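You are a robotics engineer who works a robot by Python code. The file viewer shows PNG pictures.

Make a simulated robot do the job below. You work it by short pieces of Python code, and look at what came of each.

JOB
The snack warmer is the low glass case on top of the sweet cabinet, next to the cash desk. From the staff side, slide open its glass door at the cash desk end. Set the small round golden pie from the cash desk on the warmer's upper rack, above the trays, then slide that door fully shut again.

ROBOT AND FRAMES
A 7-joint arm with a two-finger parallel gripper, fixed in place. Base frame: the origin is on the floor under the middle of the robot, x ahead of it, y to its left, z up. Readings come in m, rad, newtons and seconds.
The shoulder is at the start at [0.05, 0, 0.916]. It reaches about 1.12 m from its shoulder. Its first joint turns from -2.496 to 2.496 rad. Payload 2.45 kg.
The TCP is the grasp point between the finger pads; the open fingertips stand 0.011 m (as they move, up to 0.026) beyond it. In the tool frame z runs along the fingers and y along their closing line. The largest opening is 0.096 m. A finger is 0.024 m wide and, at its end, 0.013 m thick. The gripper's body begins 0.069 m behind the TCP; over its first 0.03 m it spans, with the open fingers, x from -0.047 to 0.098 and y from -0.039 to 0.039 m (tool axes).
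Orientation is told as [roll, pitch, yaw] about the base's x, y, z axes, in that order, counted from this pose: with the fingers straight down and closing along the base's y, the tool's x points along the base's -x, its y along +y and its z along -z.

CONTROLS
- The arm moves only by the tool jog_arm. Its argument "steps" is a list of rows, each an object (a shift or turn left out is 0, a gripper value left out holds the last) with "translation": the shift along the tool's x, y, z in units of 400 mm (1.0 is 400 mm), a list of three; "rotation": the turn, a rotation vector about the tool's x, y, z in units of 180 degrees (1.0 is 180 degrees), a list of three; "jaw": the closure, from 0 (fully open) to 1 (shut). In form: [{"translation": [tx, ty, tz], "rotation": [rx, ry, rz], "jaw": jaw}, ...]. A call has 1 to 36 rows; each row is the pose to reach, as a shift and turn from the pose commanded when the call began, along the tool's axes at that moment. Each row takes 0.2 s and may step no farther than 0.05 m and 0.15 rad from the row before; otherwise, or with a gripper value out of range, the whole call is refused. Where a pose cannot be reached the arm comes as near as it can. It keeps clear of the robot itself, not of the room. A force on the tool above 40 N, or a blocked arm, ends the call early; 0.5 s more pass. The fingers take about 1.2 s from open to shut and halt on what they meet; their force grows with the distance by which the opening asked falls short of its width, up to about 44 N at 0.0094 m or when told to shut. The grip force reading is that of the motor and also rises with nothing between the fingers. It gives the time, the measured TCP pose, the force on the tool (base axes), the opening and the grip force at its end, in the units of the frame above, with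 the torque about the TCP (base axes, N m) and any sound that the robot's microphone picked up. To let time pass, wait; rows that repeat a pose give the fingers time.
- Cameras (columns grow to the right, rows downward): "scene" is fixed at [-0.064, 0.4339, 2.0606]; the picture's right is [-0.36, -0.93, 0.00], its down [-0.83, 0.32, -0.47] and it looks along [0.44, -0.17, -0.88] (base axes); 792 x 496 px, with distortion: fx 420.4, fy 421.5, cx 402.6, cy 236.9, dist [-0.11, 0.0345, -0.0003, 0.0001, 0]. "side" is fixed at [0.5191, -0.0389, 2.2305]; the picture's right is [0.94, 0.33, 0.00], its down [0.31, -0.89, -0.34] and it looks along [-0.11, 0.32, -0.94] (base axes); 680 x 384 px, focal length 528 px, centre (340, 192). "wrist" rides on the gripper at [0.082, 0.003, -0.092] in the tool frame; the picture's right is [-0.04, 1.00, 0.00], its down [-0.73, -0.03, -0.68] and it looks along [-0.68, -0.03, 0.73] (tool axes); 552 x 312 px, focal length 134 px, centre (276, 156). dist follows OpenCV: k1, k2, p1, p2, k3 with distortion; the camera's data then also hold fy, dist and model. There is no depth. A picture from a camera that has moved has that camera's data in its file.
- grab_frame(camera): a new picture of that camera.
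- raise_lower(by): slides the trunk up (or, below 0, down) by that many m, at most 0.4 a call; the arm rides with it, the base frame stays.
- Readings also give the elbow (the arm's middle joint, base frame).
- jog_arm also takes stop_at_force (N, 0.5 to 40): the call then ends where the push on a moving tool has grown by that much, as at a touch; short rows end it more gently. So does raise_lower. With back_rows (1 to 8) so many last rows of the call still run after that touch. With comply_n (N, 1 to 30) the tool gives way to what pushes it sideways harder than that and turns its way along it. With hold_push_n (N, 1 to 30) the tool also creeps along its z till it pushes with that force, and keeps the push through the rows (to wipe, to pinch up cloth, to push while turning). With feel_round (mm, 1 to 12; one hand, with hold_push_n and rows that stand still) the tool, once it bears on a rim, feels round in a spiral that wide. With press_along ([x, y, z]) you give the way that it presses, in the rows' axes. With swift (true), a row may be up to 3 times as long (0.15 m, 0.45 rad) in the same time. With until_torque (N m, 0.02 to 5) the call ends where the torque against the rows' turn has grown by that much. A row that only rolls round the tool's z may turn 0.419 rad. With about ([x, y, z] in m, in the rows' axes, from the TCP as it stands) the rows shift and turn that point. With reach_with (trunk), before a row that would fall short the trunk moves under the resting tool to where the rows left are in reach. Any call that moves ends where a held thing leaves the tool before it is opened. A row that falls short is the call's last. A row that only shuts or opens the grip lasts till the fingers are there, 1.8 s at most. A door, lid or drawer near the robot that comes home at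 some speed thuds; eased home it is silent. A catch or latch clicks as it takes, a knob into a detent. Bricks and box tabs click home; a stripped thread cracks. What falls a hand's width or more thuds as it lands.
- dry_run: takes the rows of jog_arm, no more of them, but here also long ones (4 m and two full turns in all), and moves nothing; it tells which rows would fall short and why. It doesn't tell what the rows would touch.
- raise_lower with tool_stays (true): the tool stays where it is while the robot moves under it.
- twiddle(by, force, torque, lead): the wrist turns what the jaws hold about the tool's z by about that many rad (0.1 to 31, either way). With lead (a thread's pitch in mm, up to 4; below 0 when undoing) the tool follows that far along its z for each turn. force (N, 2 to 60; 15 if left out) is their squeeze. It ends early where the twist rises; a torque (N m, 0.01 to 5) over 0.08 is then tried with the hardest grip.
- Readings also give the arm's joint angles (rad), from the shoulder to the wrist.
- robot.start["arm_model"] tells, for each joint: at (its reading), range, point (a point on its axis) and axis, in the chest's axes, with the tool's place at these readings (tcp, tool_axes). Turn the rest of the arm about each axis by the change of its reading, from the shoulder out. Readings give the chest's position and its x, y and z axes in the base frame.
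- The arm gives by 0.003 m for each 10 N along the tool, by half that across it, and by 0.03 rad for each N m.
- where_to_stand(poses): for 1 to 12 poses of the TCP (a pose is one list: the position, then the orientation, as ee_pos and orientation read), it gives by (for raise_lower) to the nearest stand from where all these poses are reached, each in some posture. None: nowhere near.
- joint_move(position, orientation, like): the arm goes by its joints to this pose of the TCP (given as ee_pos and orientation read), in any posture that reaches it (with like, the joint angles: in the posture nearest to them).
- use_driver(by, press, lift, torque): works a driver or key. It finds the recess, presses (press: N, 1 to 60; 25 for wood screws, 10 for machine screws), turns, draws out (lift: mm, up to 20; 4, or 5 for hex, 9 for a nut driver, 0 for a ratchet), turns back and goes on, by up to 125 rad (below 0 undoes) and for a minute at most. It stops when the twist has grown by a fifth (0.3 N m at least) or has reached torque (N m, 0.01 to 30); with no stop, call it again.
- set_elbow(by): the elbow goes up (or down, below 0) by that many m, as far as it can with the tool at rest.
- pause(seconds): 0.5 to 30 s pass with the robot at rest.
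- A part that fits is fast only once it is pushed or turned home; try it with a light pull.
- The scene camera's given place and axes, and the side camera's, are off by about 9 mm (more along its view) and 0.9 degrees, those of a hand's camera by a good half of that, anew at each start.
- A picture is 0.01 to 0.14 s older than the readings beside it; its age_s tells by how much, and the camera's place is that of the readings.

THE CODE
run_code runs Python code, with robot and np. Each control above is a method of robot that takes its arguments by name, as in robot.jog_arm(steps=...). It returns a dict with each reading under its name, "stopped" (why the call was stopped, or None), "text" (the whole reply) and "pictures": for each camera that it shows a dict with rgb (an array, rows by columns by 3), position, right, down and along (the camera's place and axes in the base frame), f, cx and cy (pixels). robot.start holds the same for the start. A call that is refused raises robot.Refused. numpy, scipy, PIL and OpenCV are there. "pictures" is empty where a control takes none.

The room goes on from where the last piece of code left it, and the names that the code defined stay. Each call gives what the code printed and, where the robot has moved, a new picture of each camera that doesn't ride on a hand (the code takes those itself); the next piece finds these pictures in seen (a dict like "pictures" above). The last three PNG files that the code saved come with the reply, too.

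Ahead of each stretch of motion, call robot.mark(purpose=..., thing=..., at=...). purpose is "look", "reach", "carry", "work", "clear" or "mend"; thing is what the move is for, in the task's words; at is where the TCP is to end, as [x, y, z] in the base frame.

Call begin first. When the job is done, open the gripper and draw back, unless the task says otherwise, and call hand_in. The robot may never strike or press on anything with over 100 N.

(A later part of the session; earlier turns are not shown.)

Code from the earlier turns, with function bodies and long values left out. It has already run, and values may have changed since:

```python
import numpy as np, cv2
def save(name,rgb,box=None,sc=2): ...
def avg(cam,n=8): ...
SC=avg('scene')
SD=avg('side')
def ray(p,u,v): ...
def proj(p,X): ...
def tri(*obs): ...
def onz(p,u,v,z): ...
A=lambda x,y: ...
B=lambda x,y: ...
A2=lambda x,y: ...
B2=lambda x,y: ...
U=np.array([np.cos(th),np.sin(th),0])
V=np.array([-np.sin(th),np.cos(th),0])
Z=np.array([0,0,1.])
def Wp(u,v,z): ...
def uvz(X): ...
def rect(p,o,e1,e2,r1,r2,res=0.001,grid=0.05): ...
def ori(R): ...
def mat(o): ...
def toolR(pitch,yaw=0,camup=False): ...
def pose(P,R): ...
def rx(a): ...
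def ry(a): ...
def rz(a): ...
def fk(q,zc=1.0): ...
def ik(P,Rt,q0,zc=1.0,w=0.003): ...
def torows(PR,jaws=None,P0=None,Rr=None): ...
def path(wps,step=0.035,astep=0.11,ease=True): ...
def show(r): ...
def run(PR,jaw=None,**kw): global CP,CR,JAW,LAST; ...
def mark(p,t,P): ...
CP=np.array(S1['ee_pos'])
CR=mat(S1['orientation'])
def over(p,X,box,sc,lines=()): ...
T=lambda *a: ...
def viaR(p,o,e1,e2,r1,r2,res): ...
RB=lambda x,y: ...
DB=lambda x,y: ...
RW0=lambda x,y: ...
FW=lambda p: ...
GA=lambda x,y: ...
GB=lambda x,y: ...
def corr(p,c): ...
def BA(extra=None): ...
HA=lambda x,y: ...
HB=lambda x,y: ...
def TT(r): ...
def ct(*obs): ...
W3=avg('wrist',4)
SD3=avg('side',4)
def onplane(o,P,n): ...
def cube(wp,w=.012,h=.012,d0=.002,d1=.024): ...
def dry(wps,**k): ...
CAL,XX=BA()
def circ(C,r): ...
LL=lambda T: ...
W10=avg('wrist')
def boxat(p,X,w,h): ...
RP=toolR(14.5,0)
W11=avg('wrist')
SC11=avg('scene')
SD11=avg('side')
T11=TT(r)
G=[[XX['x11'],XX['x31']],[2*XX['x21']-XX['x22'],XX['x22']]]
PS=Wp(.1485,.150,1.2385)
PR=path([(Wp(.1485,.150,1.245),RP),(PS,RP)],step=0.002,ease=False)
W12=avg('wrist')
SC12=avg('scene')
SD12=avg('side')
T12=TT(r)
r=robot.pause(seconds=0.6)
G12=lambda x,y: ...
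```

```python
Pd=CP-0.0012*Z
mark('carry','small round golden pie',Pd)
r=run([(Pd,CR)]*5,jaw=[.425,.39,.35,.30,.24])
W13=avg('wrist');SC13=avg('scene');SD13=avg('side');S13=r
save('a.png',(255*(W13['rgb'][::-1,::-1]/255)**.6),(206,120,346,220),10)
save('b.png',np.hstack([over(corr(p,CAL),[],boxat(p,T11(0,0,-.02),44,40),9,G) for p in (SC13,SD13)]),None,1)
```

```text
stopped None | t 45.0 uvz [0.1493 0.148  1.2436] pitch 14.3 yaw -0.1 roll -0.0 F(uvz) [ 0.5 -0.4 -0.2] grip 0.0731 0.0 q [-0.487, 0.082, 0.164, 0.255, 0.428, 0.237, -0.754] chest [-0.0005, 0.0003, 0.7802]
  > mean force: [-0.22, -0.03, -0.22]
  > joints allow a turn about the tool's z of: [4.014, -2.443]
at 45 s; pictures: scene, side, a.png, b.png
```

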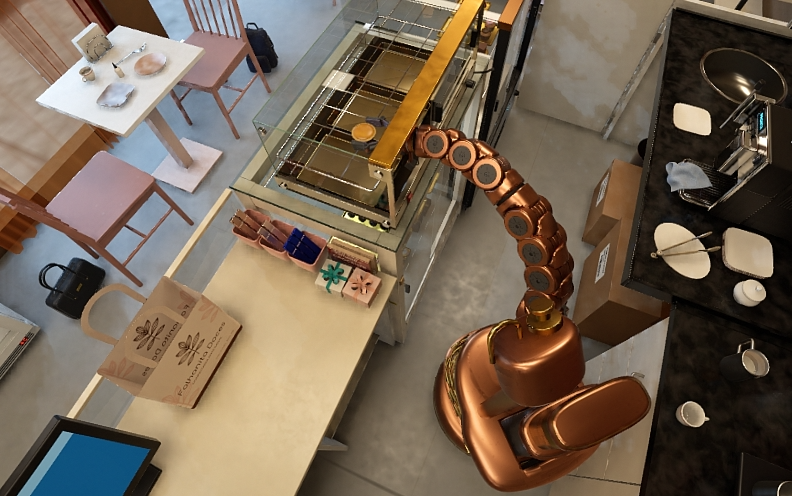

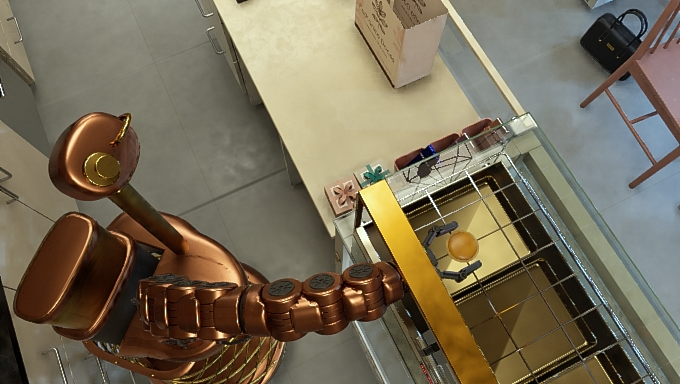

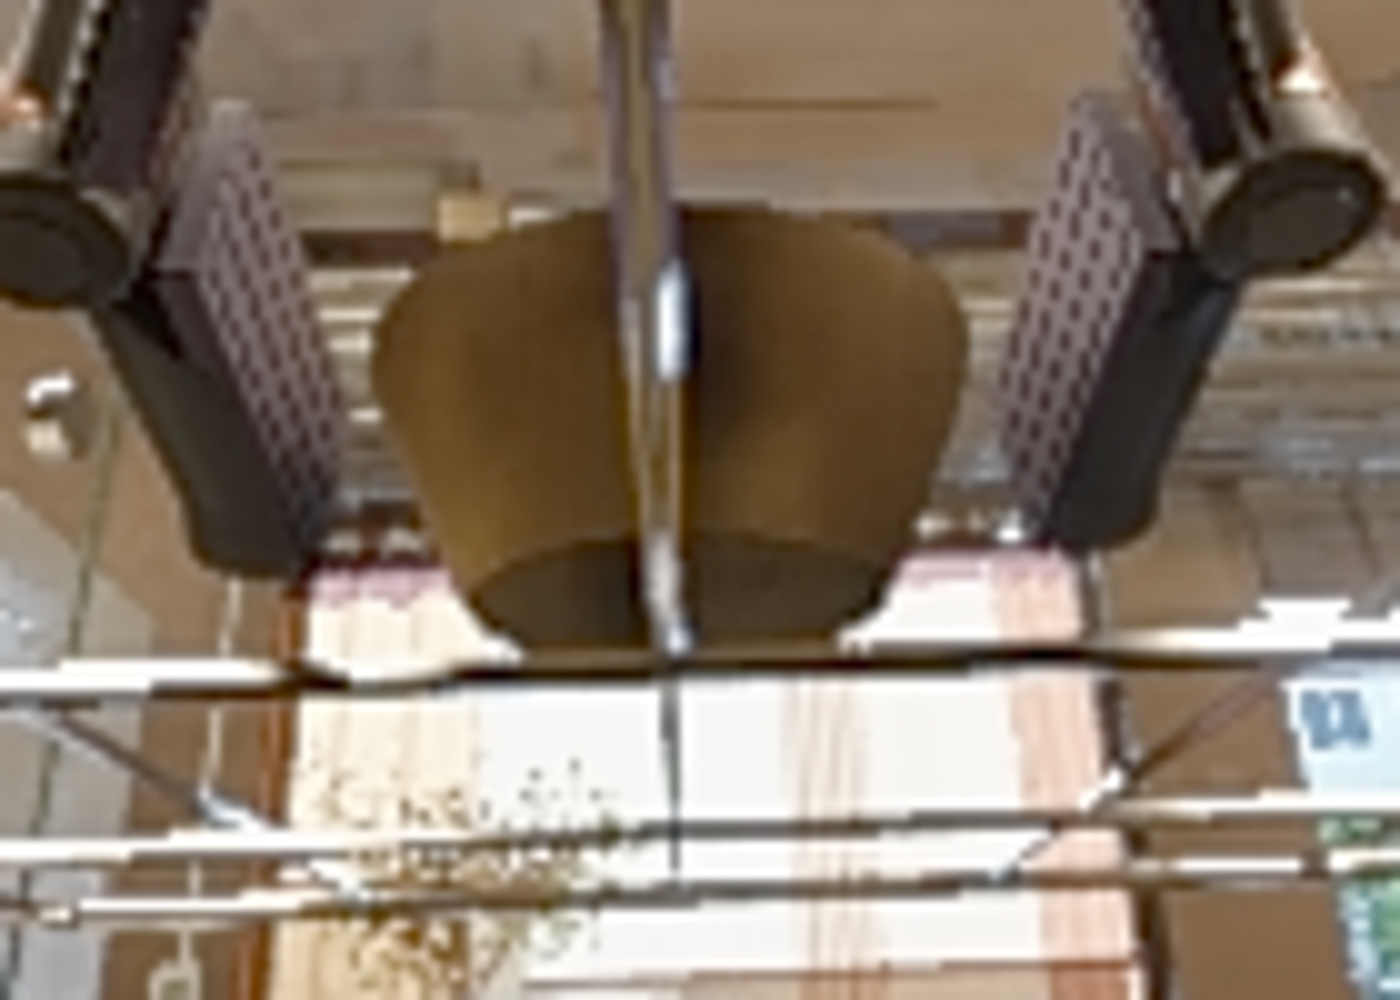

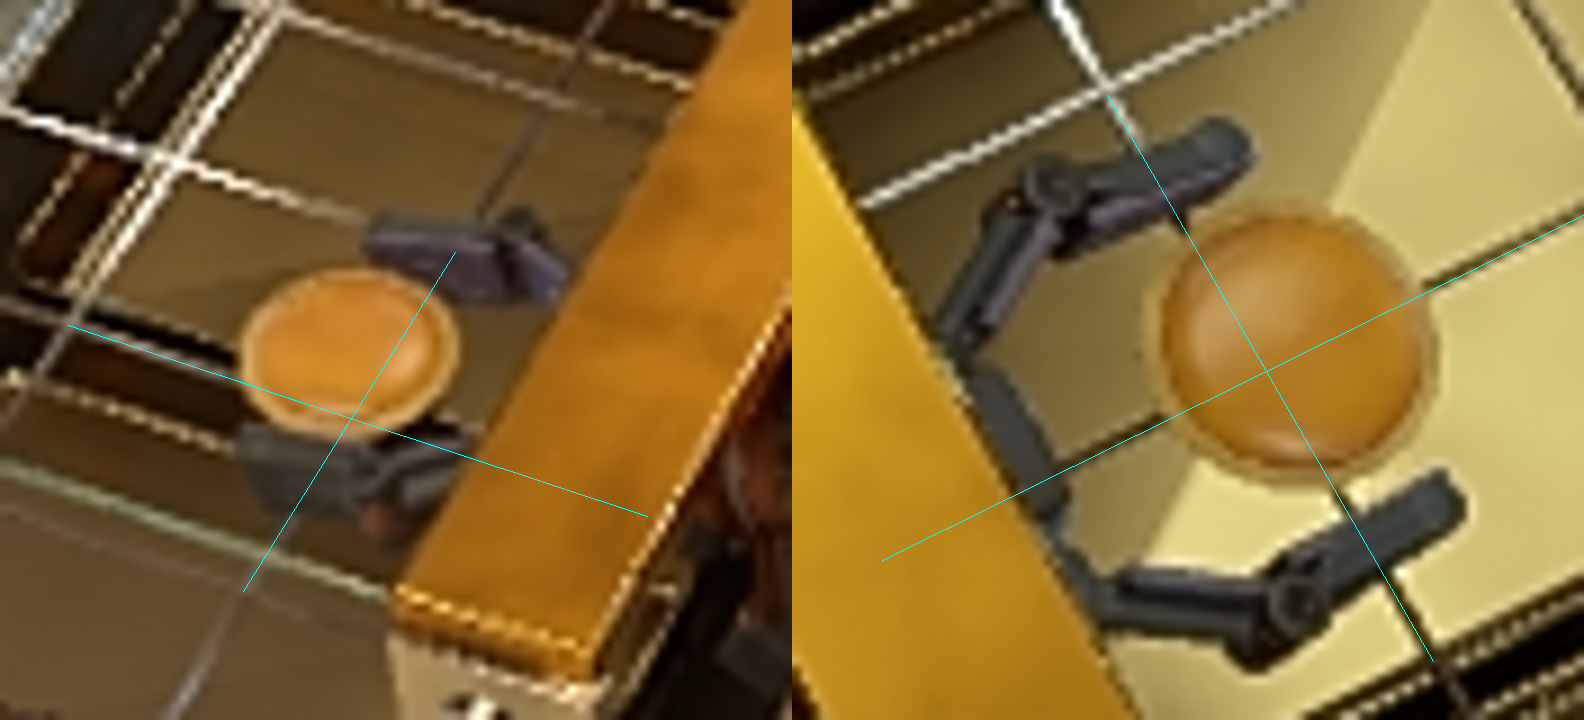

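```python
print('handle',uvz(onplane(FW(W10)(1181,592),Wp(0,-.006,0),V)),uvz(onplane(FW(W10)(1129,461),Wp(0,-.006,0),V)))
mark('clear','small round golden pie',Wp(.155,-.04,1.25))
PR=path([(Wp(.149,.085,1.25),RP),(Wp(.155,-.04,1.25),toolR(12))],step=0.024)
jw=[.16,.16,.16,.16]+list(np.linspace(.2,.5,len(PR)-4))
r=run(PR,jaw=jw)
mark('reach',"handle of the warmer's glass door at the cash desk end",Wp(.286,-.024,1.245))
r=run(path([(Wp(.215,-.066,1.248),toolR(8)),(Wp(.286,-.052,1.245),toolR(5))],step=0.03),jaw=.64)
W14=avg('wrist');SD14=avg('side');S14=r
save('a.png',W14['rgb'][::-1,::-1],None,3)
save('b.png',SD14['rgb'],(360,300,480,384),8)
```

```text
handle [ 0.283  -0.006   1.2166] [ 0.2839 -0.006   1.2737]
stopped None | t 47.4 uvz [ 0.1546 -0.0407  1.2506] pitch 12.1 yaw -0.2 roll -0.1 F(uvz) [-0.6  0.5  0.4] grip 0.0476 0.0 q [-0.288, -0.072, 0.286, 0.379, 0.288, 0.234, -0.857] chest [-0.0005, 0.0002, 0.7802]
  > joints allow a turn about the tool's z of: [4.363, -2.967]
stopped None | t 49.4 uvz [ 0.2857 -0.0515  1.2455] pitch 4.9 yaw -0.1 roll -0.1 F(uvz) [-0.2  0.1  0.2] grip 0.0336 0.1 q [-0.354, -0.016, 0.449, 0.286, 0.215, 0.288, -1.084] chest [-0.0005, 0.0002, 0.7802]
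  > joints allow a turn about the tool's z of: [4.363, -2.793]
at 49 s; pictures: scene, side, a.png, b.png
```

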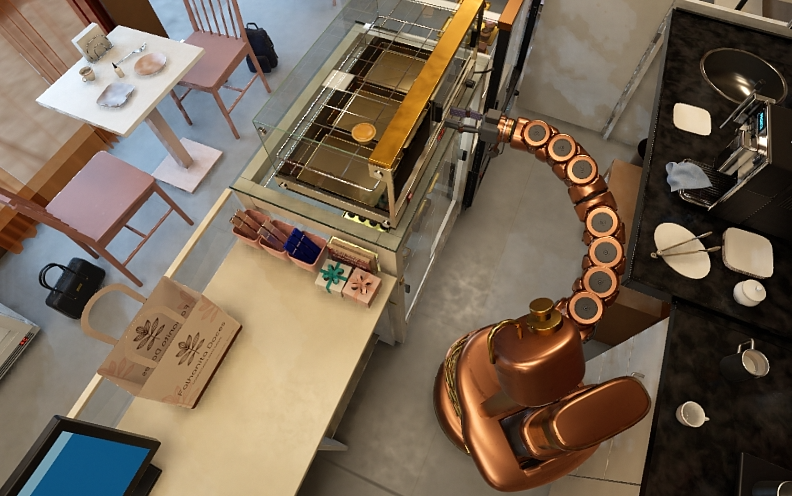

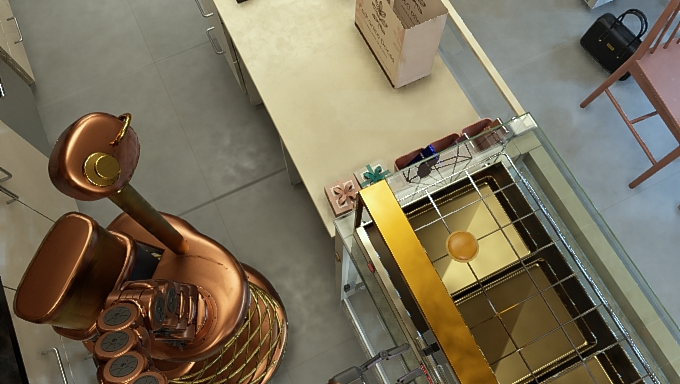

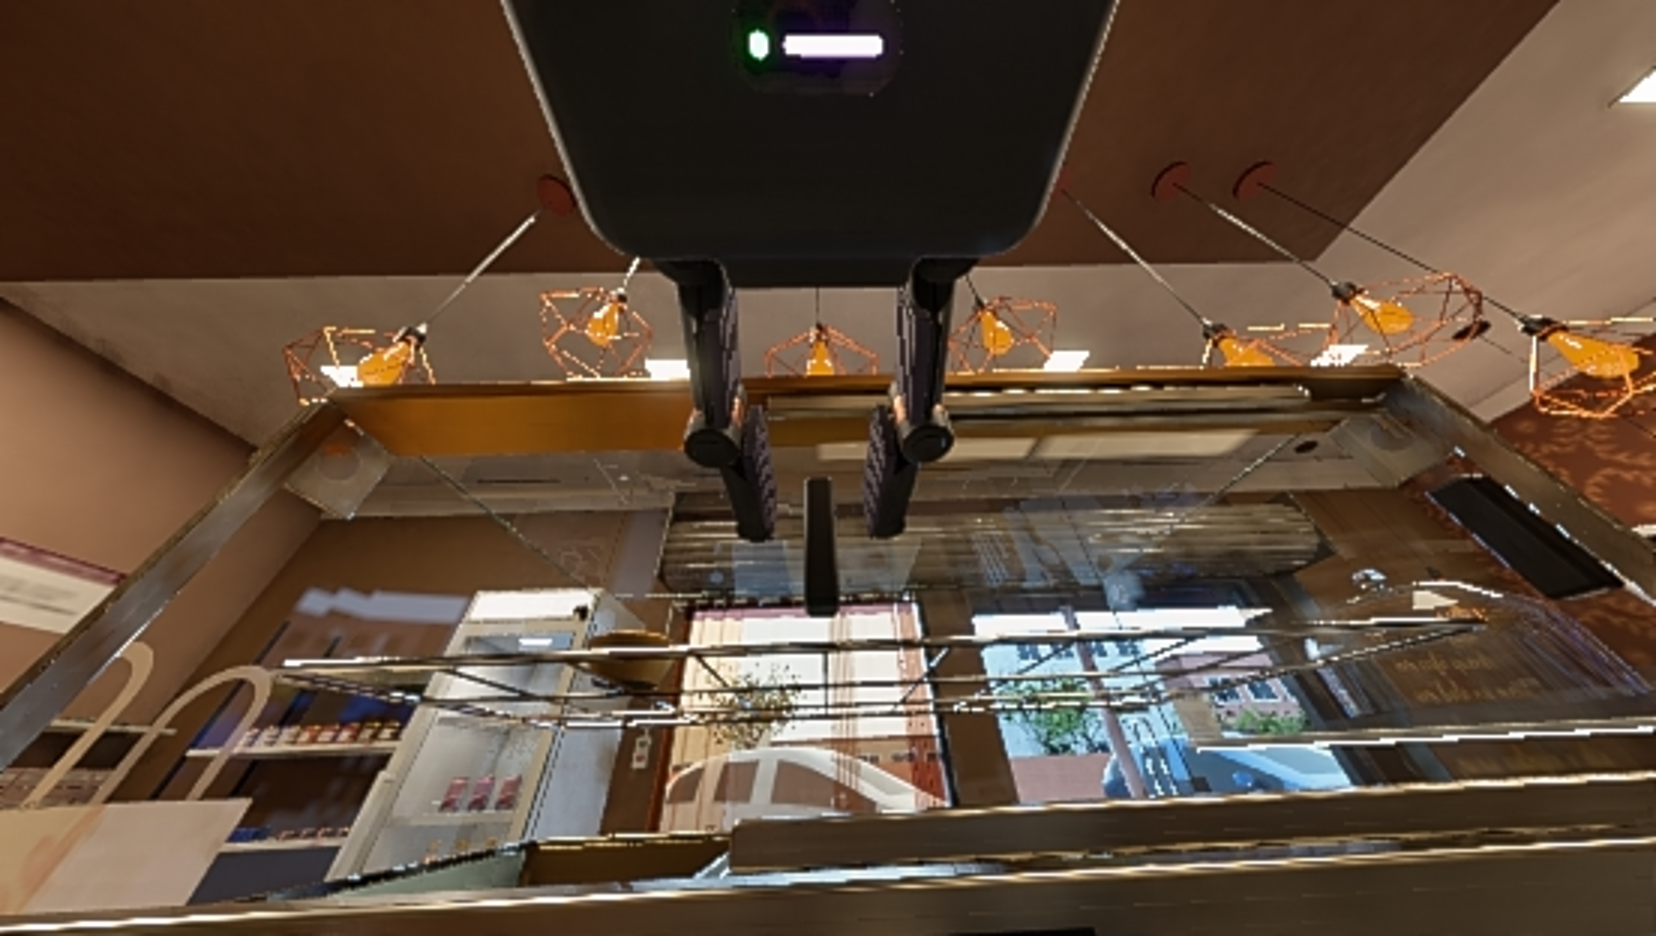

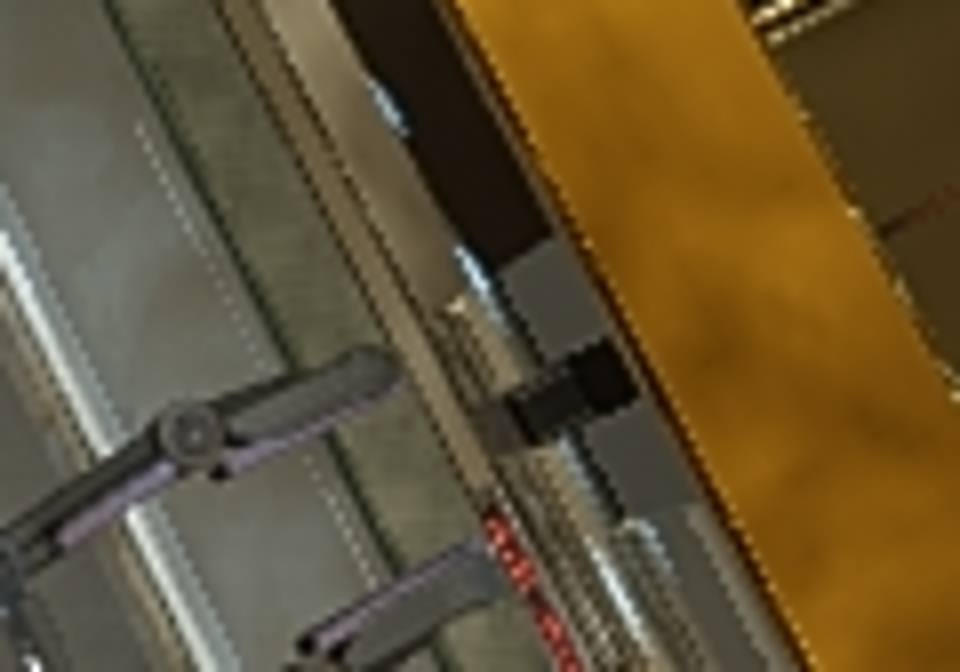

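```python
Ph2=Wp(.286,-.0248,1.245)
mark('reach',"handle of the warmer's glass door at the cash desk end",Ph2)
r=run(path([(Ph2,toolR(5))],step=0.011,ease=False),jaw=.70)
r=run([(CP,CR)],jaw=.96)
if 0.010<r['grip_width']<0.017 and not r['stopped']:
    mark('work',"warmer's glass door at the cash desk end",Wp(.034,-.0232,1.245))
    r=run(path([(Wp(.048,-.0233,1.245),toolR(5))],step=0.016))
    if not r['stopped']:
        r=run(path([(Wp(.026,-.0232,1.245),toolR(5))],step=0.0025,ease=False),stop_at_force=5)
W15=avg('wrist');SC15=avg('scene');SD15=avg('side');S15=r
save('a.png',np.hstack([w['rgb'][::-1,::-1][100:312,210:330] for w in (W3,W15)]),None,5)
save('b.png',np.hstack([p['rgb'][190:270,320:400] for p in (SD3,SD15)]),None,9)
```

```text
stopped None | t 50.3 uvz [ 0.2847 -0.0248  1.2452] pitch 5.1 yaw -0.0 roll -0.1 F(uvz) [-0.  -0.6  0. ] grip 0.0287 0.1 q [-0.401, 0.0, 0.436, 0.276, 0.239, 0.283, -1.082] chest [-0.0005, 0.0002, 0.7802]
  > joints allow a turn about the tool's z of: [4.363, -2.269]
stopped None | t 51.5 uvz [ 0.2847 -0.0249  1.2452] pitch 5.0 yaw -0.2 roll -0.0 F(uvz) [ 0.4 -0.1 -1. ] grip 0.0142 44.2 q [-0.4, 0.0, 0.435, 0.276, 0.239, 0.283, -1.08] chest [-0.0005, 0.0002, 0.7802]
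  > mean force: [-0.2, -0.07, 0.09]
  > joints allow a turn about the tool's z of: [4.363, -2.269]
stopped None | t 55.1 uvz [ 0.0465 -0.0232  1.2436] pitch 4.7 yaw -0.3 roll 0.0 F(uvz) [ 0.1  0.5 -1. ] grip 0.0142 43.6 q [-0.442, -0.131, 0.255, 0.48, 0.346, 0.084, -0.815] chest [-0.0004, 0.0003, 0.7801]
  > joints allow a turn about the tool's z of: [4.363, -3.491]
stopped stopped in row 7: the force on the tool changed by as much as was asked; the commanded pose now lies on the row's line, as far along as the tool got | t 57.0 uvz [ 0.0336 -0.0216  1.2455] pitch 5.0 yaw -0.3 roll 0.0 F(uvz) [ 1.1 -0.   0.6] grip 0.0142 44.3 q [-0.461, -0.136, 0.234, 0.483, 0.363, 0.08, -0.791] chest [-0.0005, 0.0002, 0.7802]
  > joints allow a turn about the tool's z of: [4.363, -3.491]
  > stopped in row 7: the force on the tool changed by as much as was asked; the commanded pose now lies on the row's line, as far along as the tool got
at 57 s; pictures: scene, side, a.png, b.png
```

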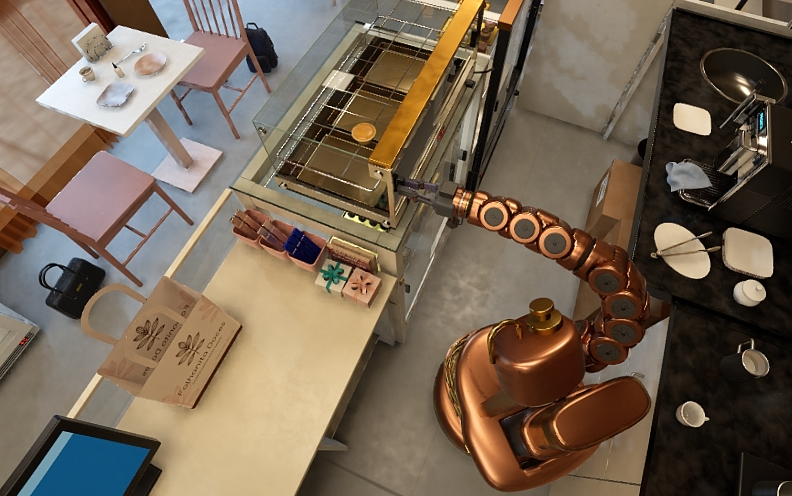

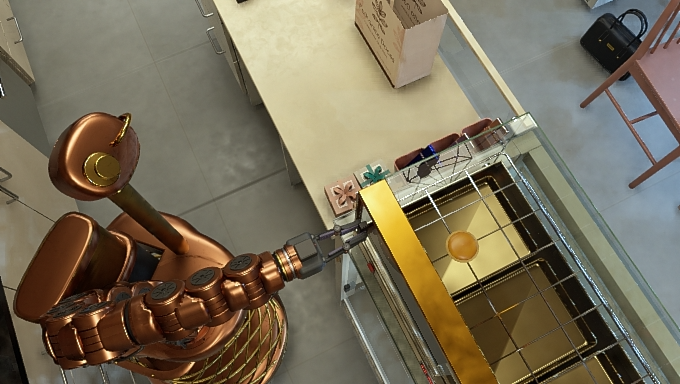

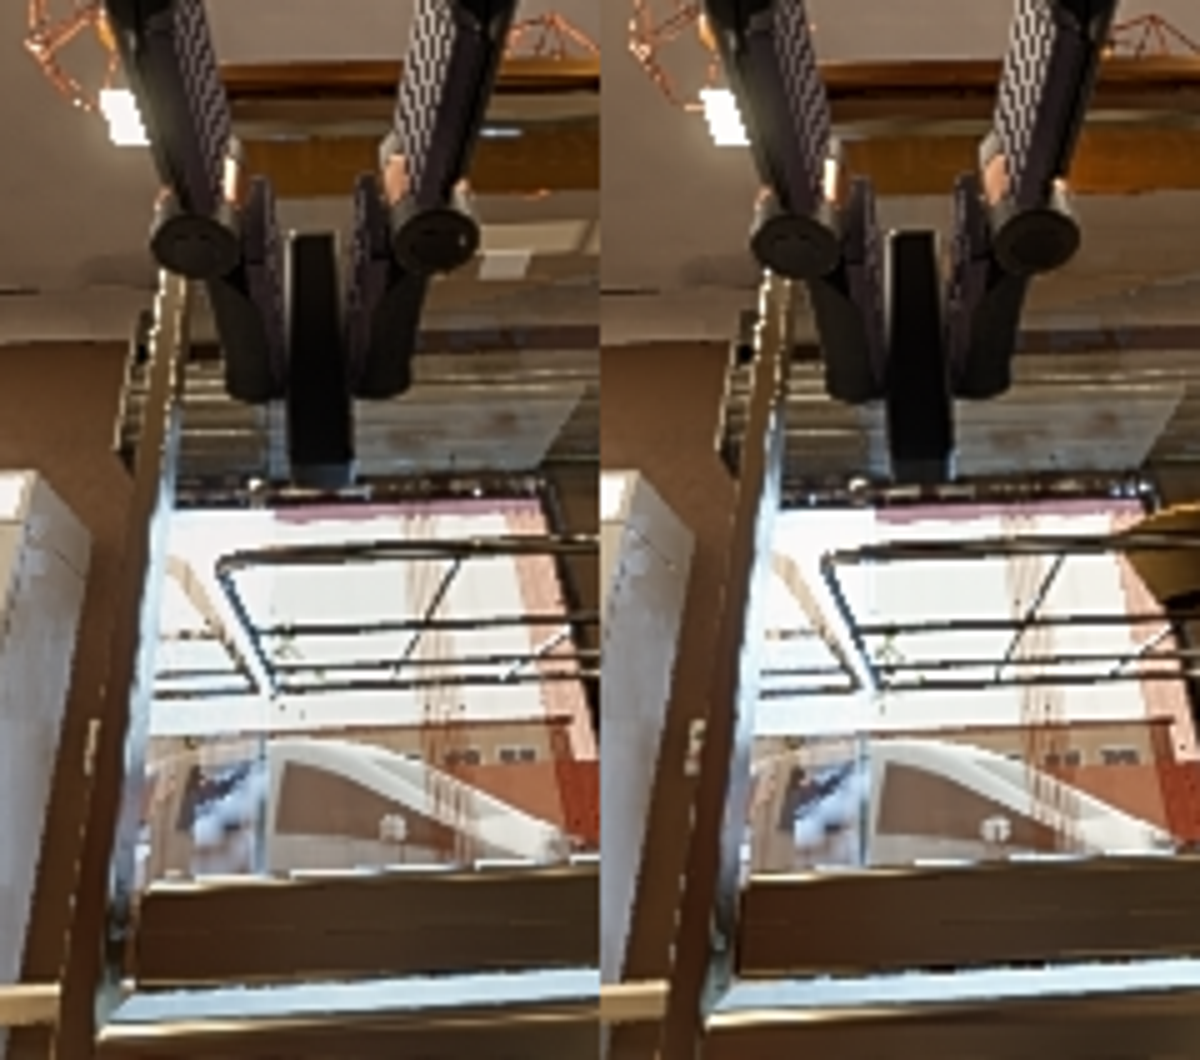

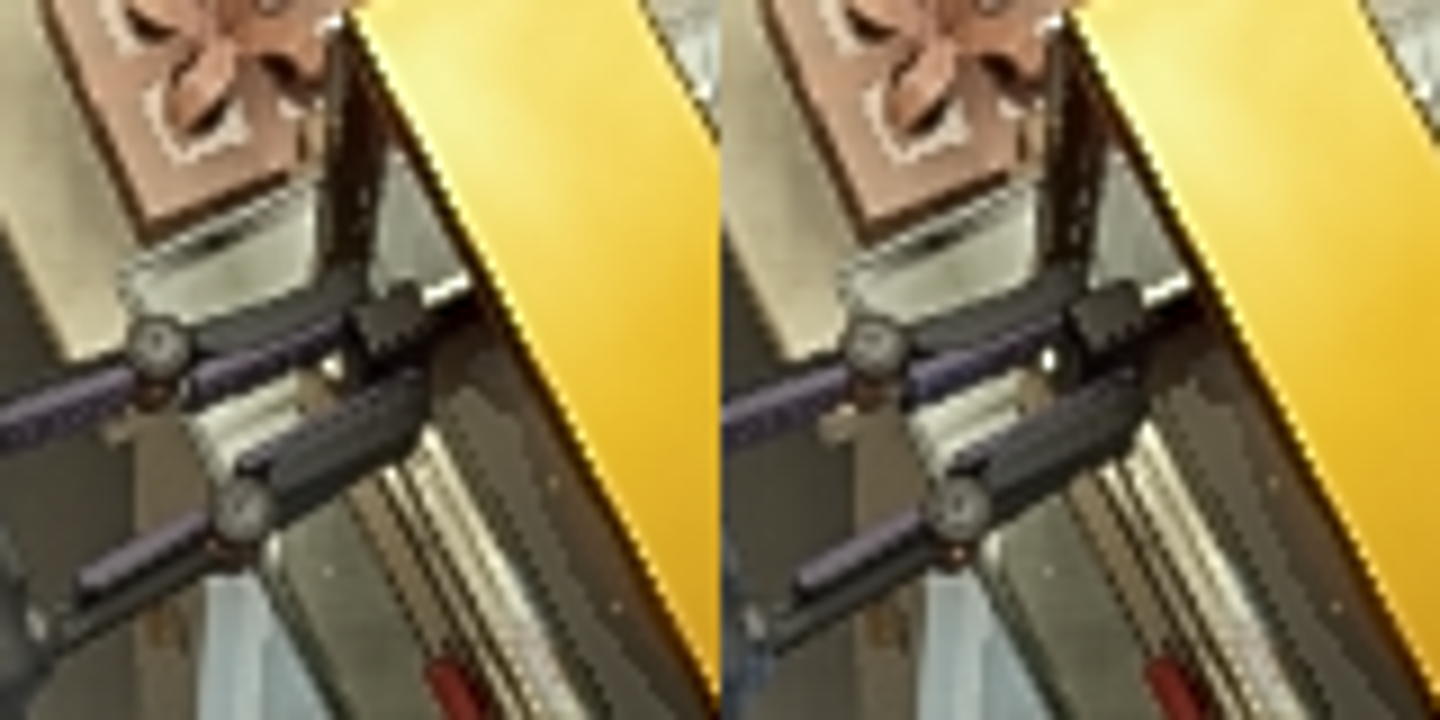

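```python
PE=Wp(.05,-.125,1.25)
mark('clear',"handle of the warmer's glass door",PE)
PR=[(CP,CR),(CP,CR),(CP-.010*V,CR),(CP-.028*V,CR),(CP-.052*V+.003*U,CR),(CP-.076*V+.009*U+.002*Z,CR),(CP-.094*V+.014*U+.004*Z,CR),(PE,CR)]
t=robot.dry_run(steps=torows(PR))['text'];print(t)
r=run(PR,jaw=[.72,.72,.72,.72,.5,.2,0,0])
W16=avg('wrist');SC16=avg('scene');SD16=avg('side')
save('a.png',W16['rgb'][::-1,::-1],None,3)
save('b.png',np.hstack([p['rgb'][170:384,335:500] for p in (SD,SD16)]),None,5)
save('c.png',np.hstack([p['rgb'][0:320,220:510] for p in (SC,SC16)]),None,3)
```

```text
every row is in reach
stopped None | t 61.5 uvz [ 0.0502 -0.1249  1.2479] pitch 4.9 yaw 0.1 roll 0.1 F(uvz) [ 0.   0.4 -0.7] grip 0.0957 0.0 q [-0.621, -0.257, 0.586, 0.489, -1.3, 0.232, 0.333] chest [-0.0005, 0.0007, 0.7818]
  > joints allow a turn about the tool's z of: [0.0, -3.316]
at 61 s; pictures: scene, side, a.png, b.png, c.png
```

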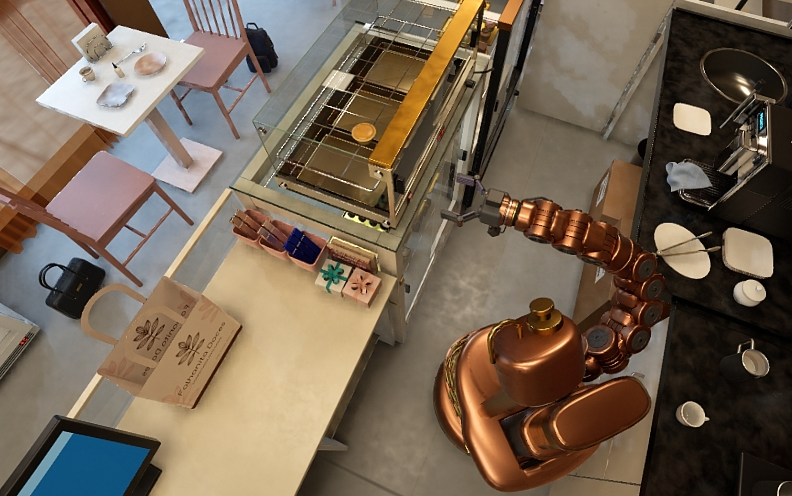

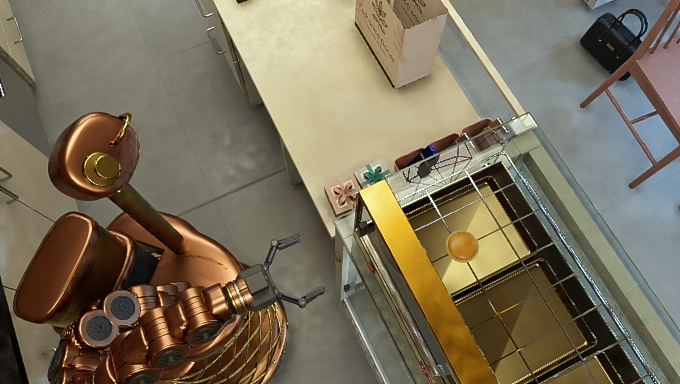

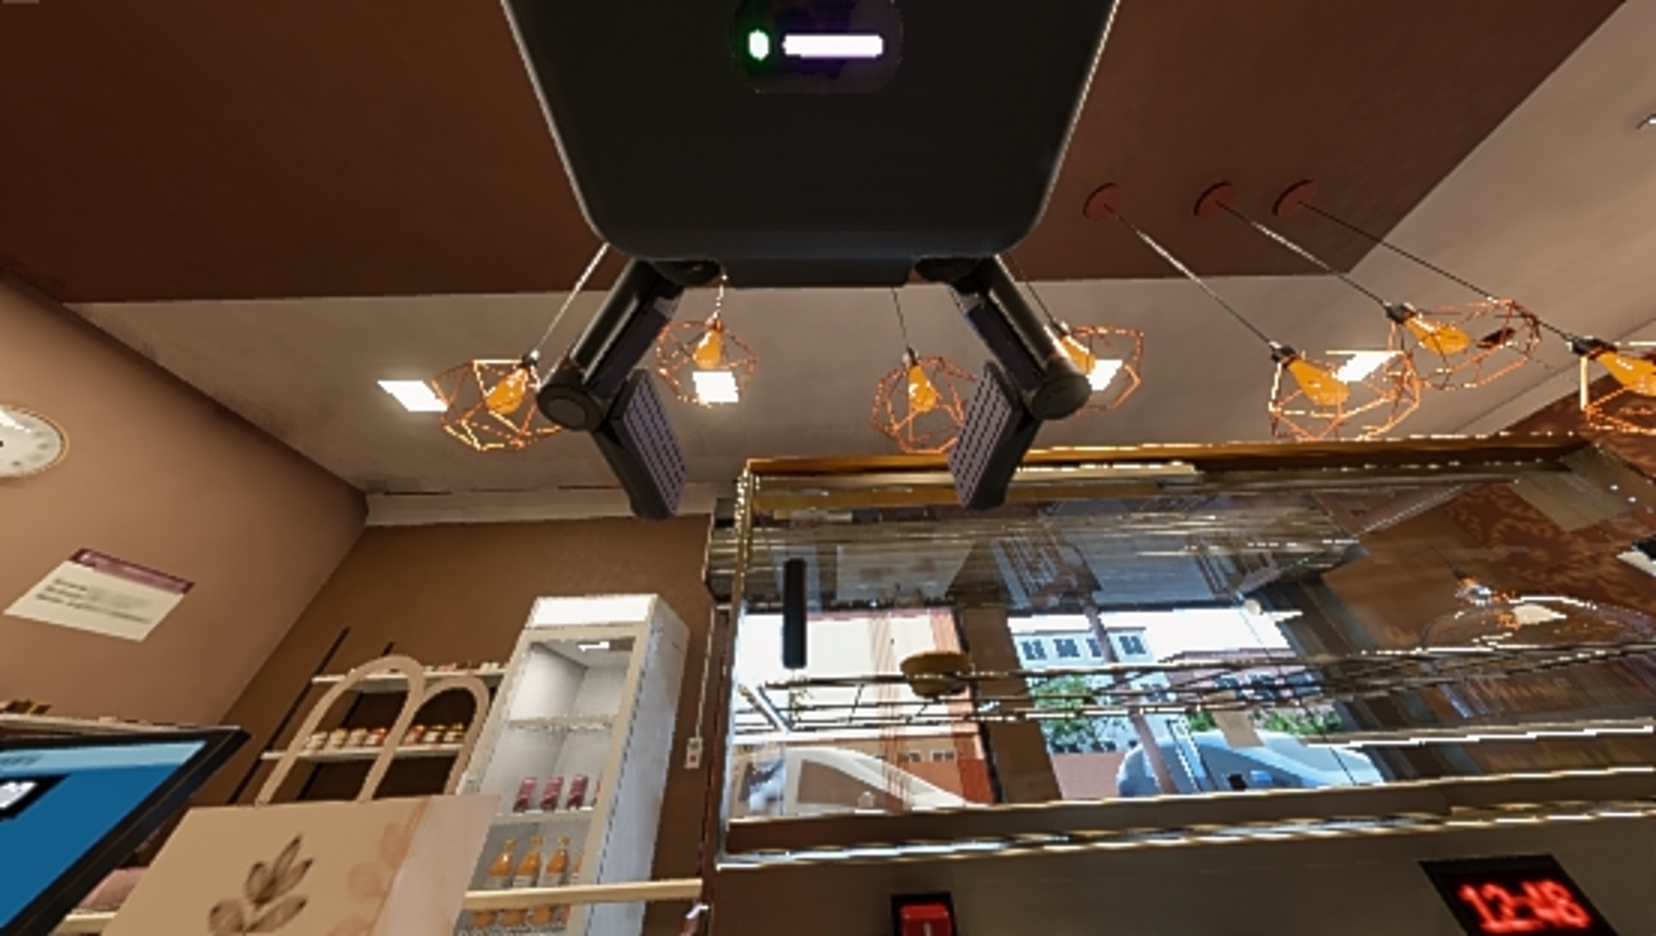

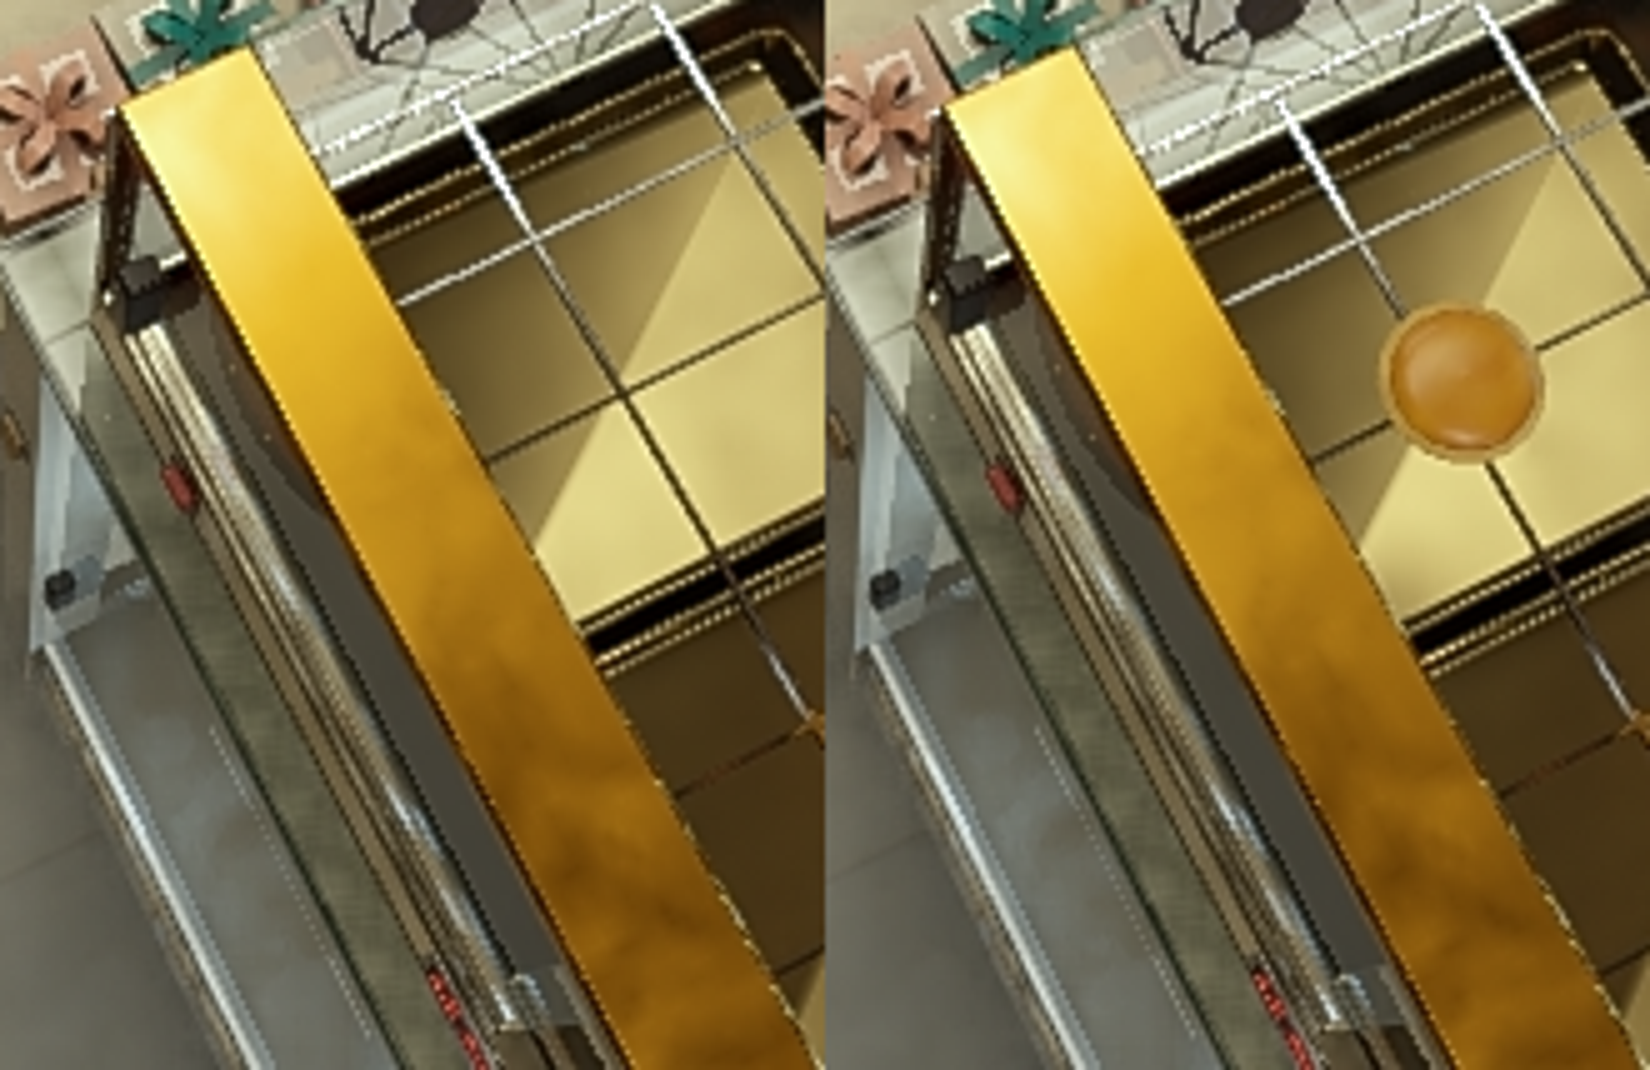

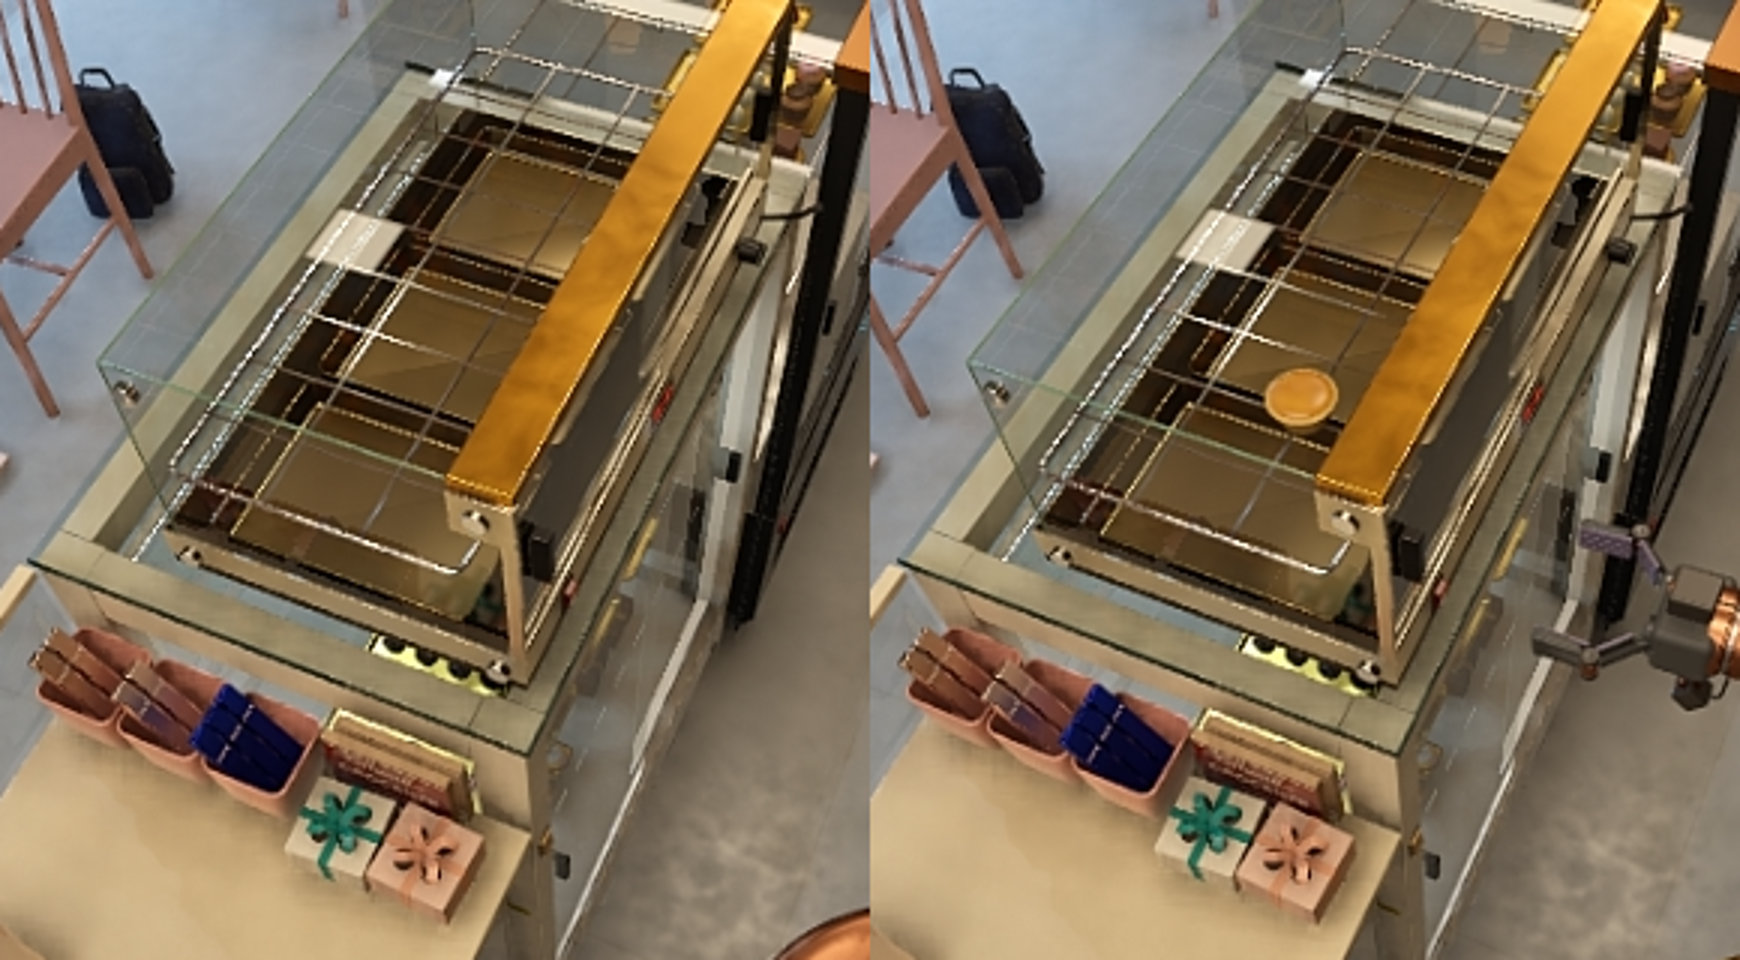

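```python
print([uvz(p).round(3).tolist() for p in fk(r['joint angles'],0.782)[2]])
a=SC['rgb'];b=SC16['rgb'];b=b*np.median(a[:,:400]/(b[:,:400]+1e-3))
save('a.png',(np.abs(a-b)*4).clip(0,255),None,2)
```

```text
[[-0.092, -0.469, 0.782], [-0.096, -0.487, 0.849], [-0.101, -0.521, 0.91], [-0.11, -0.568, 0.96], [-0.079, -0.615, 1.002], [-0.019, -0.645, 1.021], [0.038, -0.648, 1.061], [0.079, -0.623, 1.112], [0.094, -0.577, 1.163], [0.079, -0.521, 1.2], [0.066, -0.47, 1.234], [0.056, -0.406, 1.258], [0.051, -0.337, 1.267], [0.051, -0.277, 1.263], [0.051, -0.126, 1.25]]
at 61 s; pictures: a.png
```

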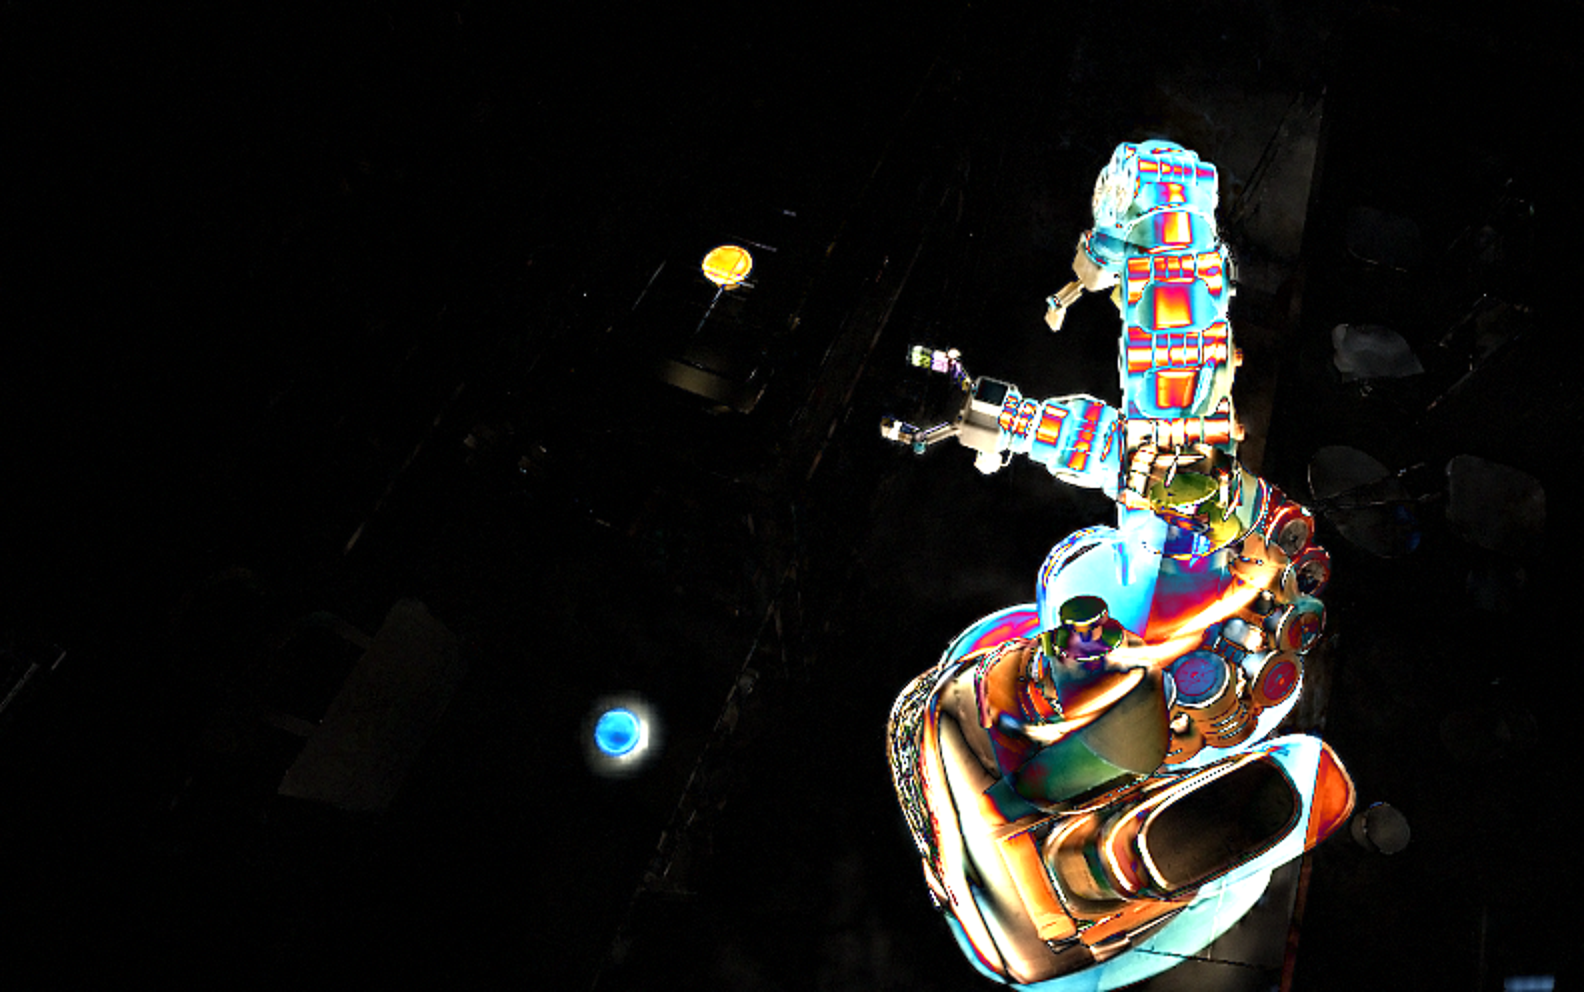

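Request:
hand_in()

```text
Handed in.
```

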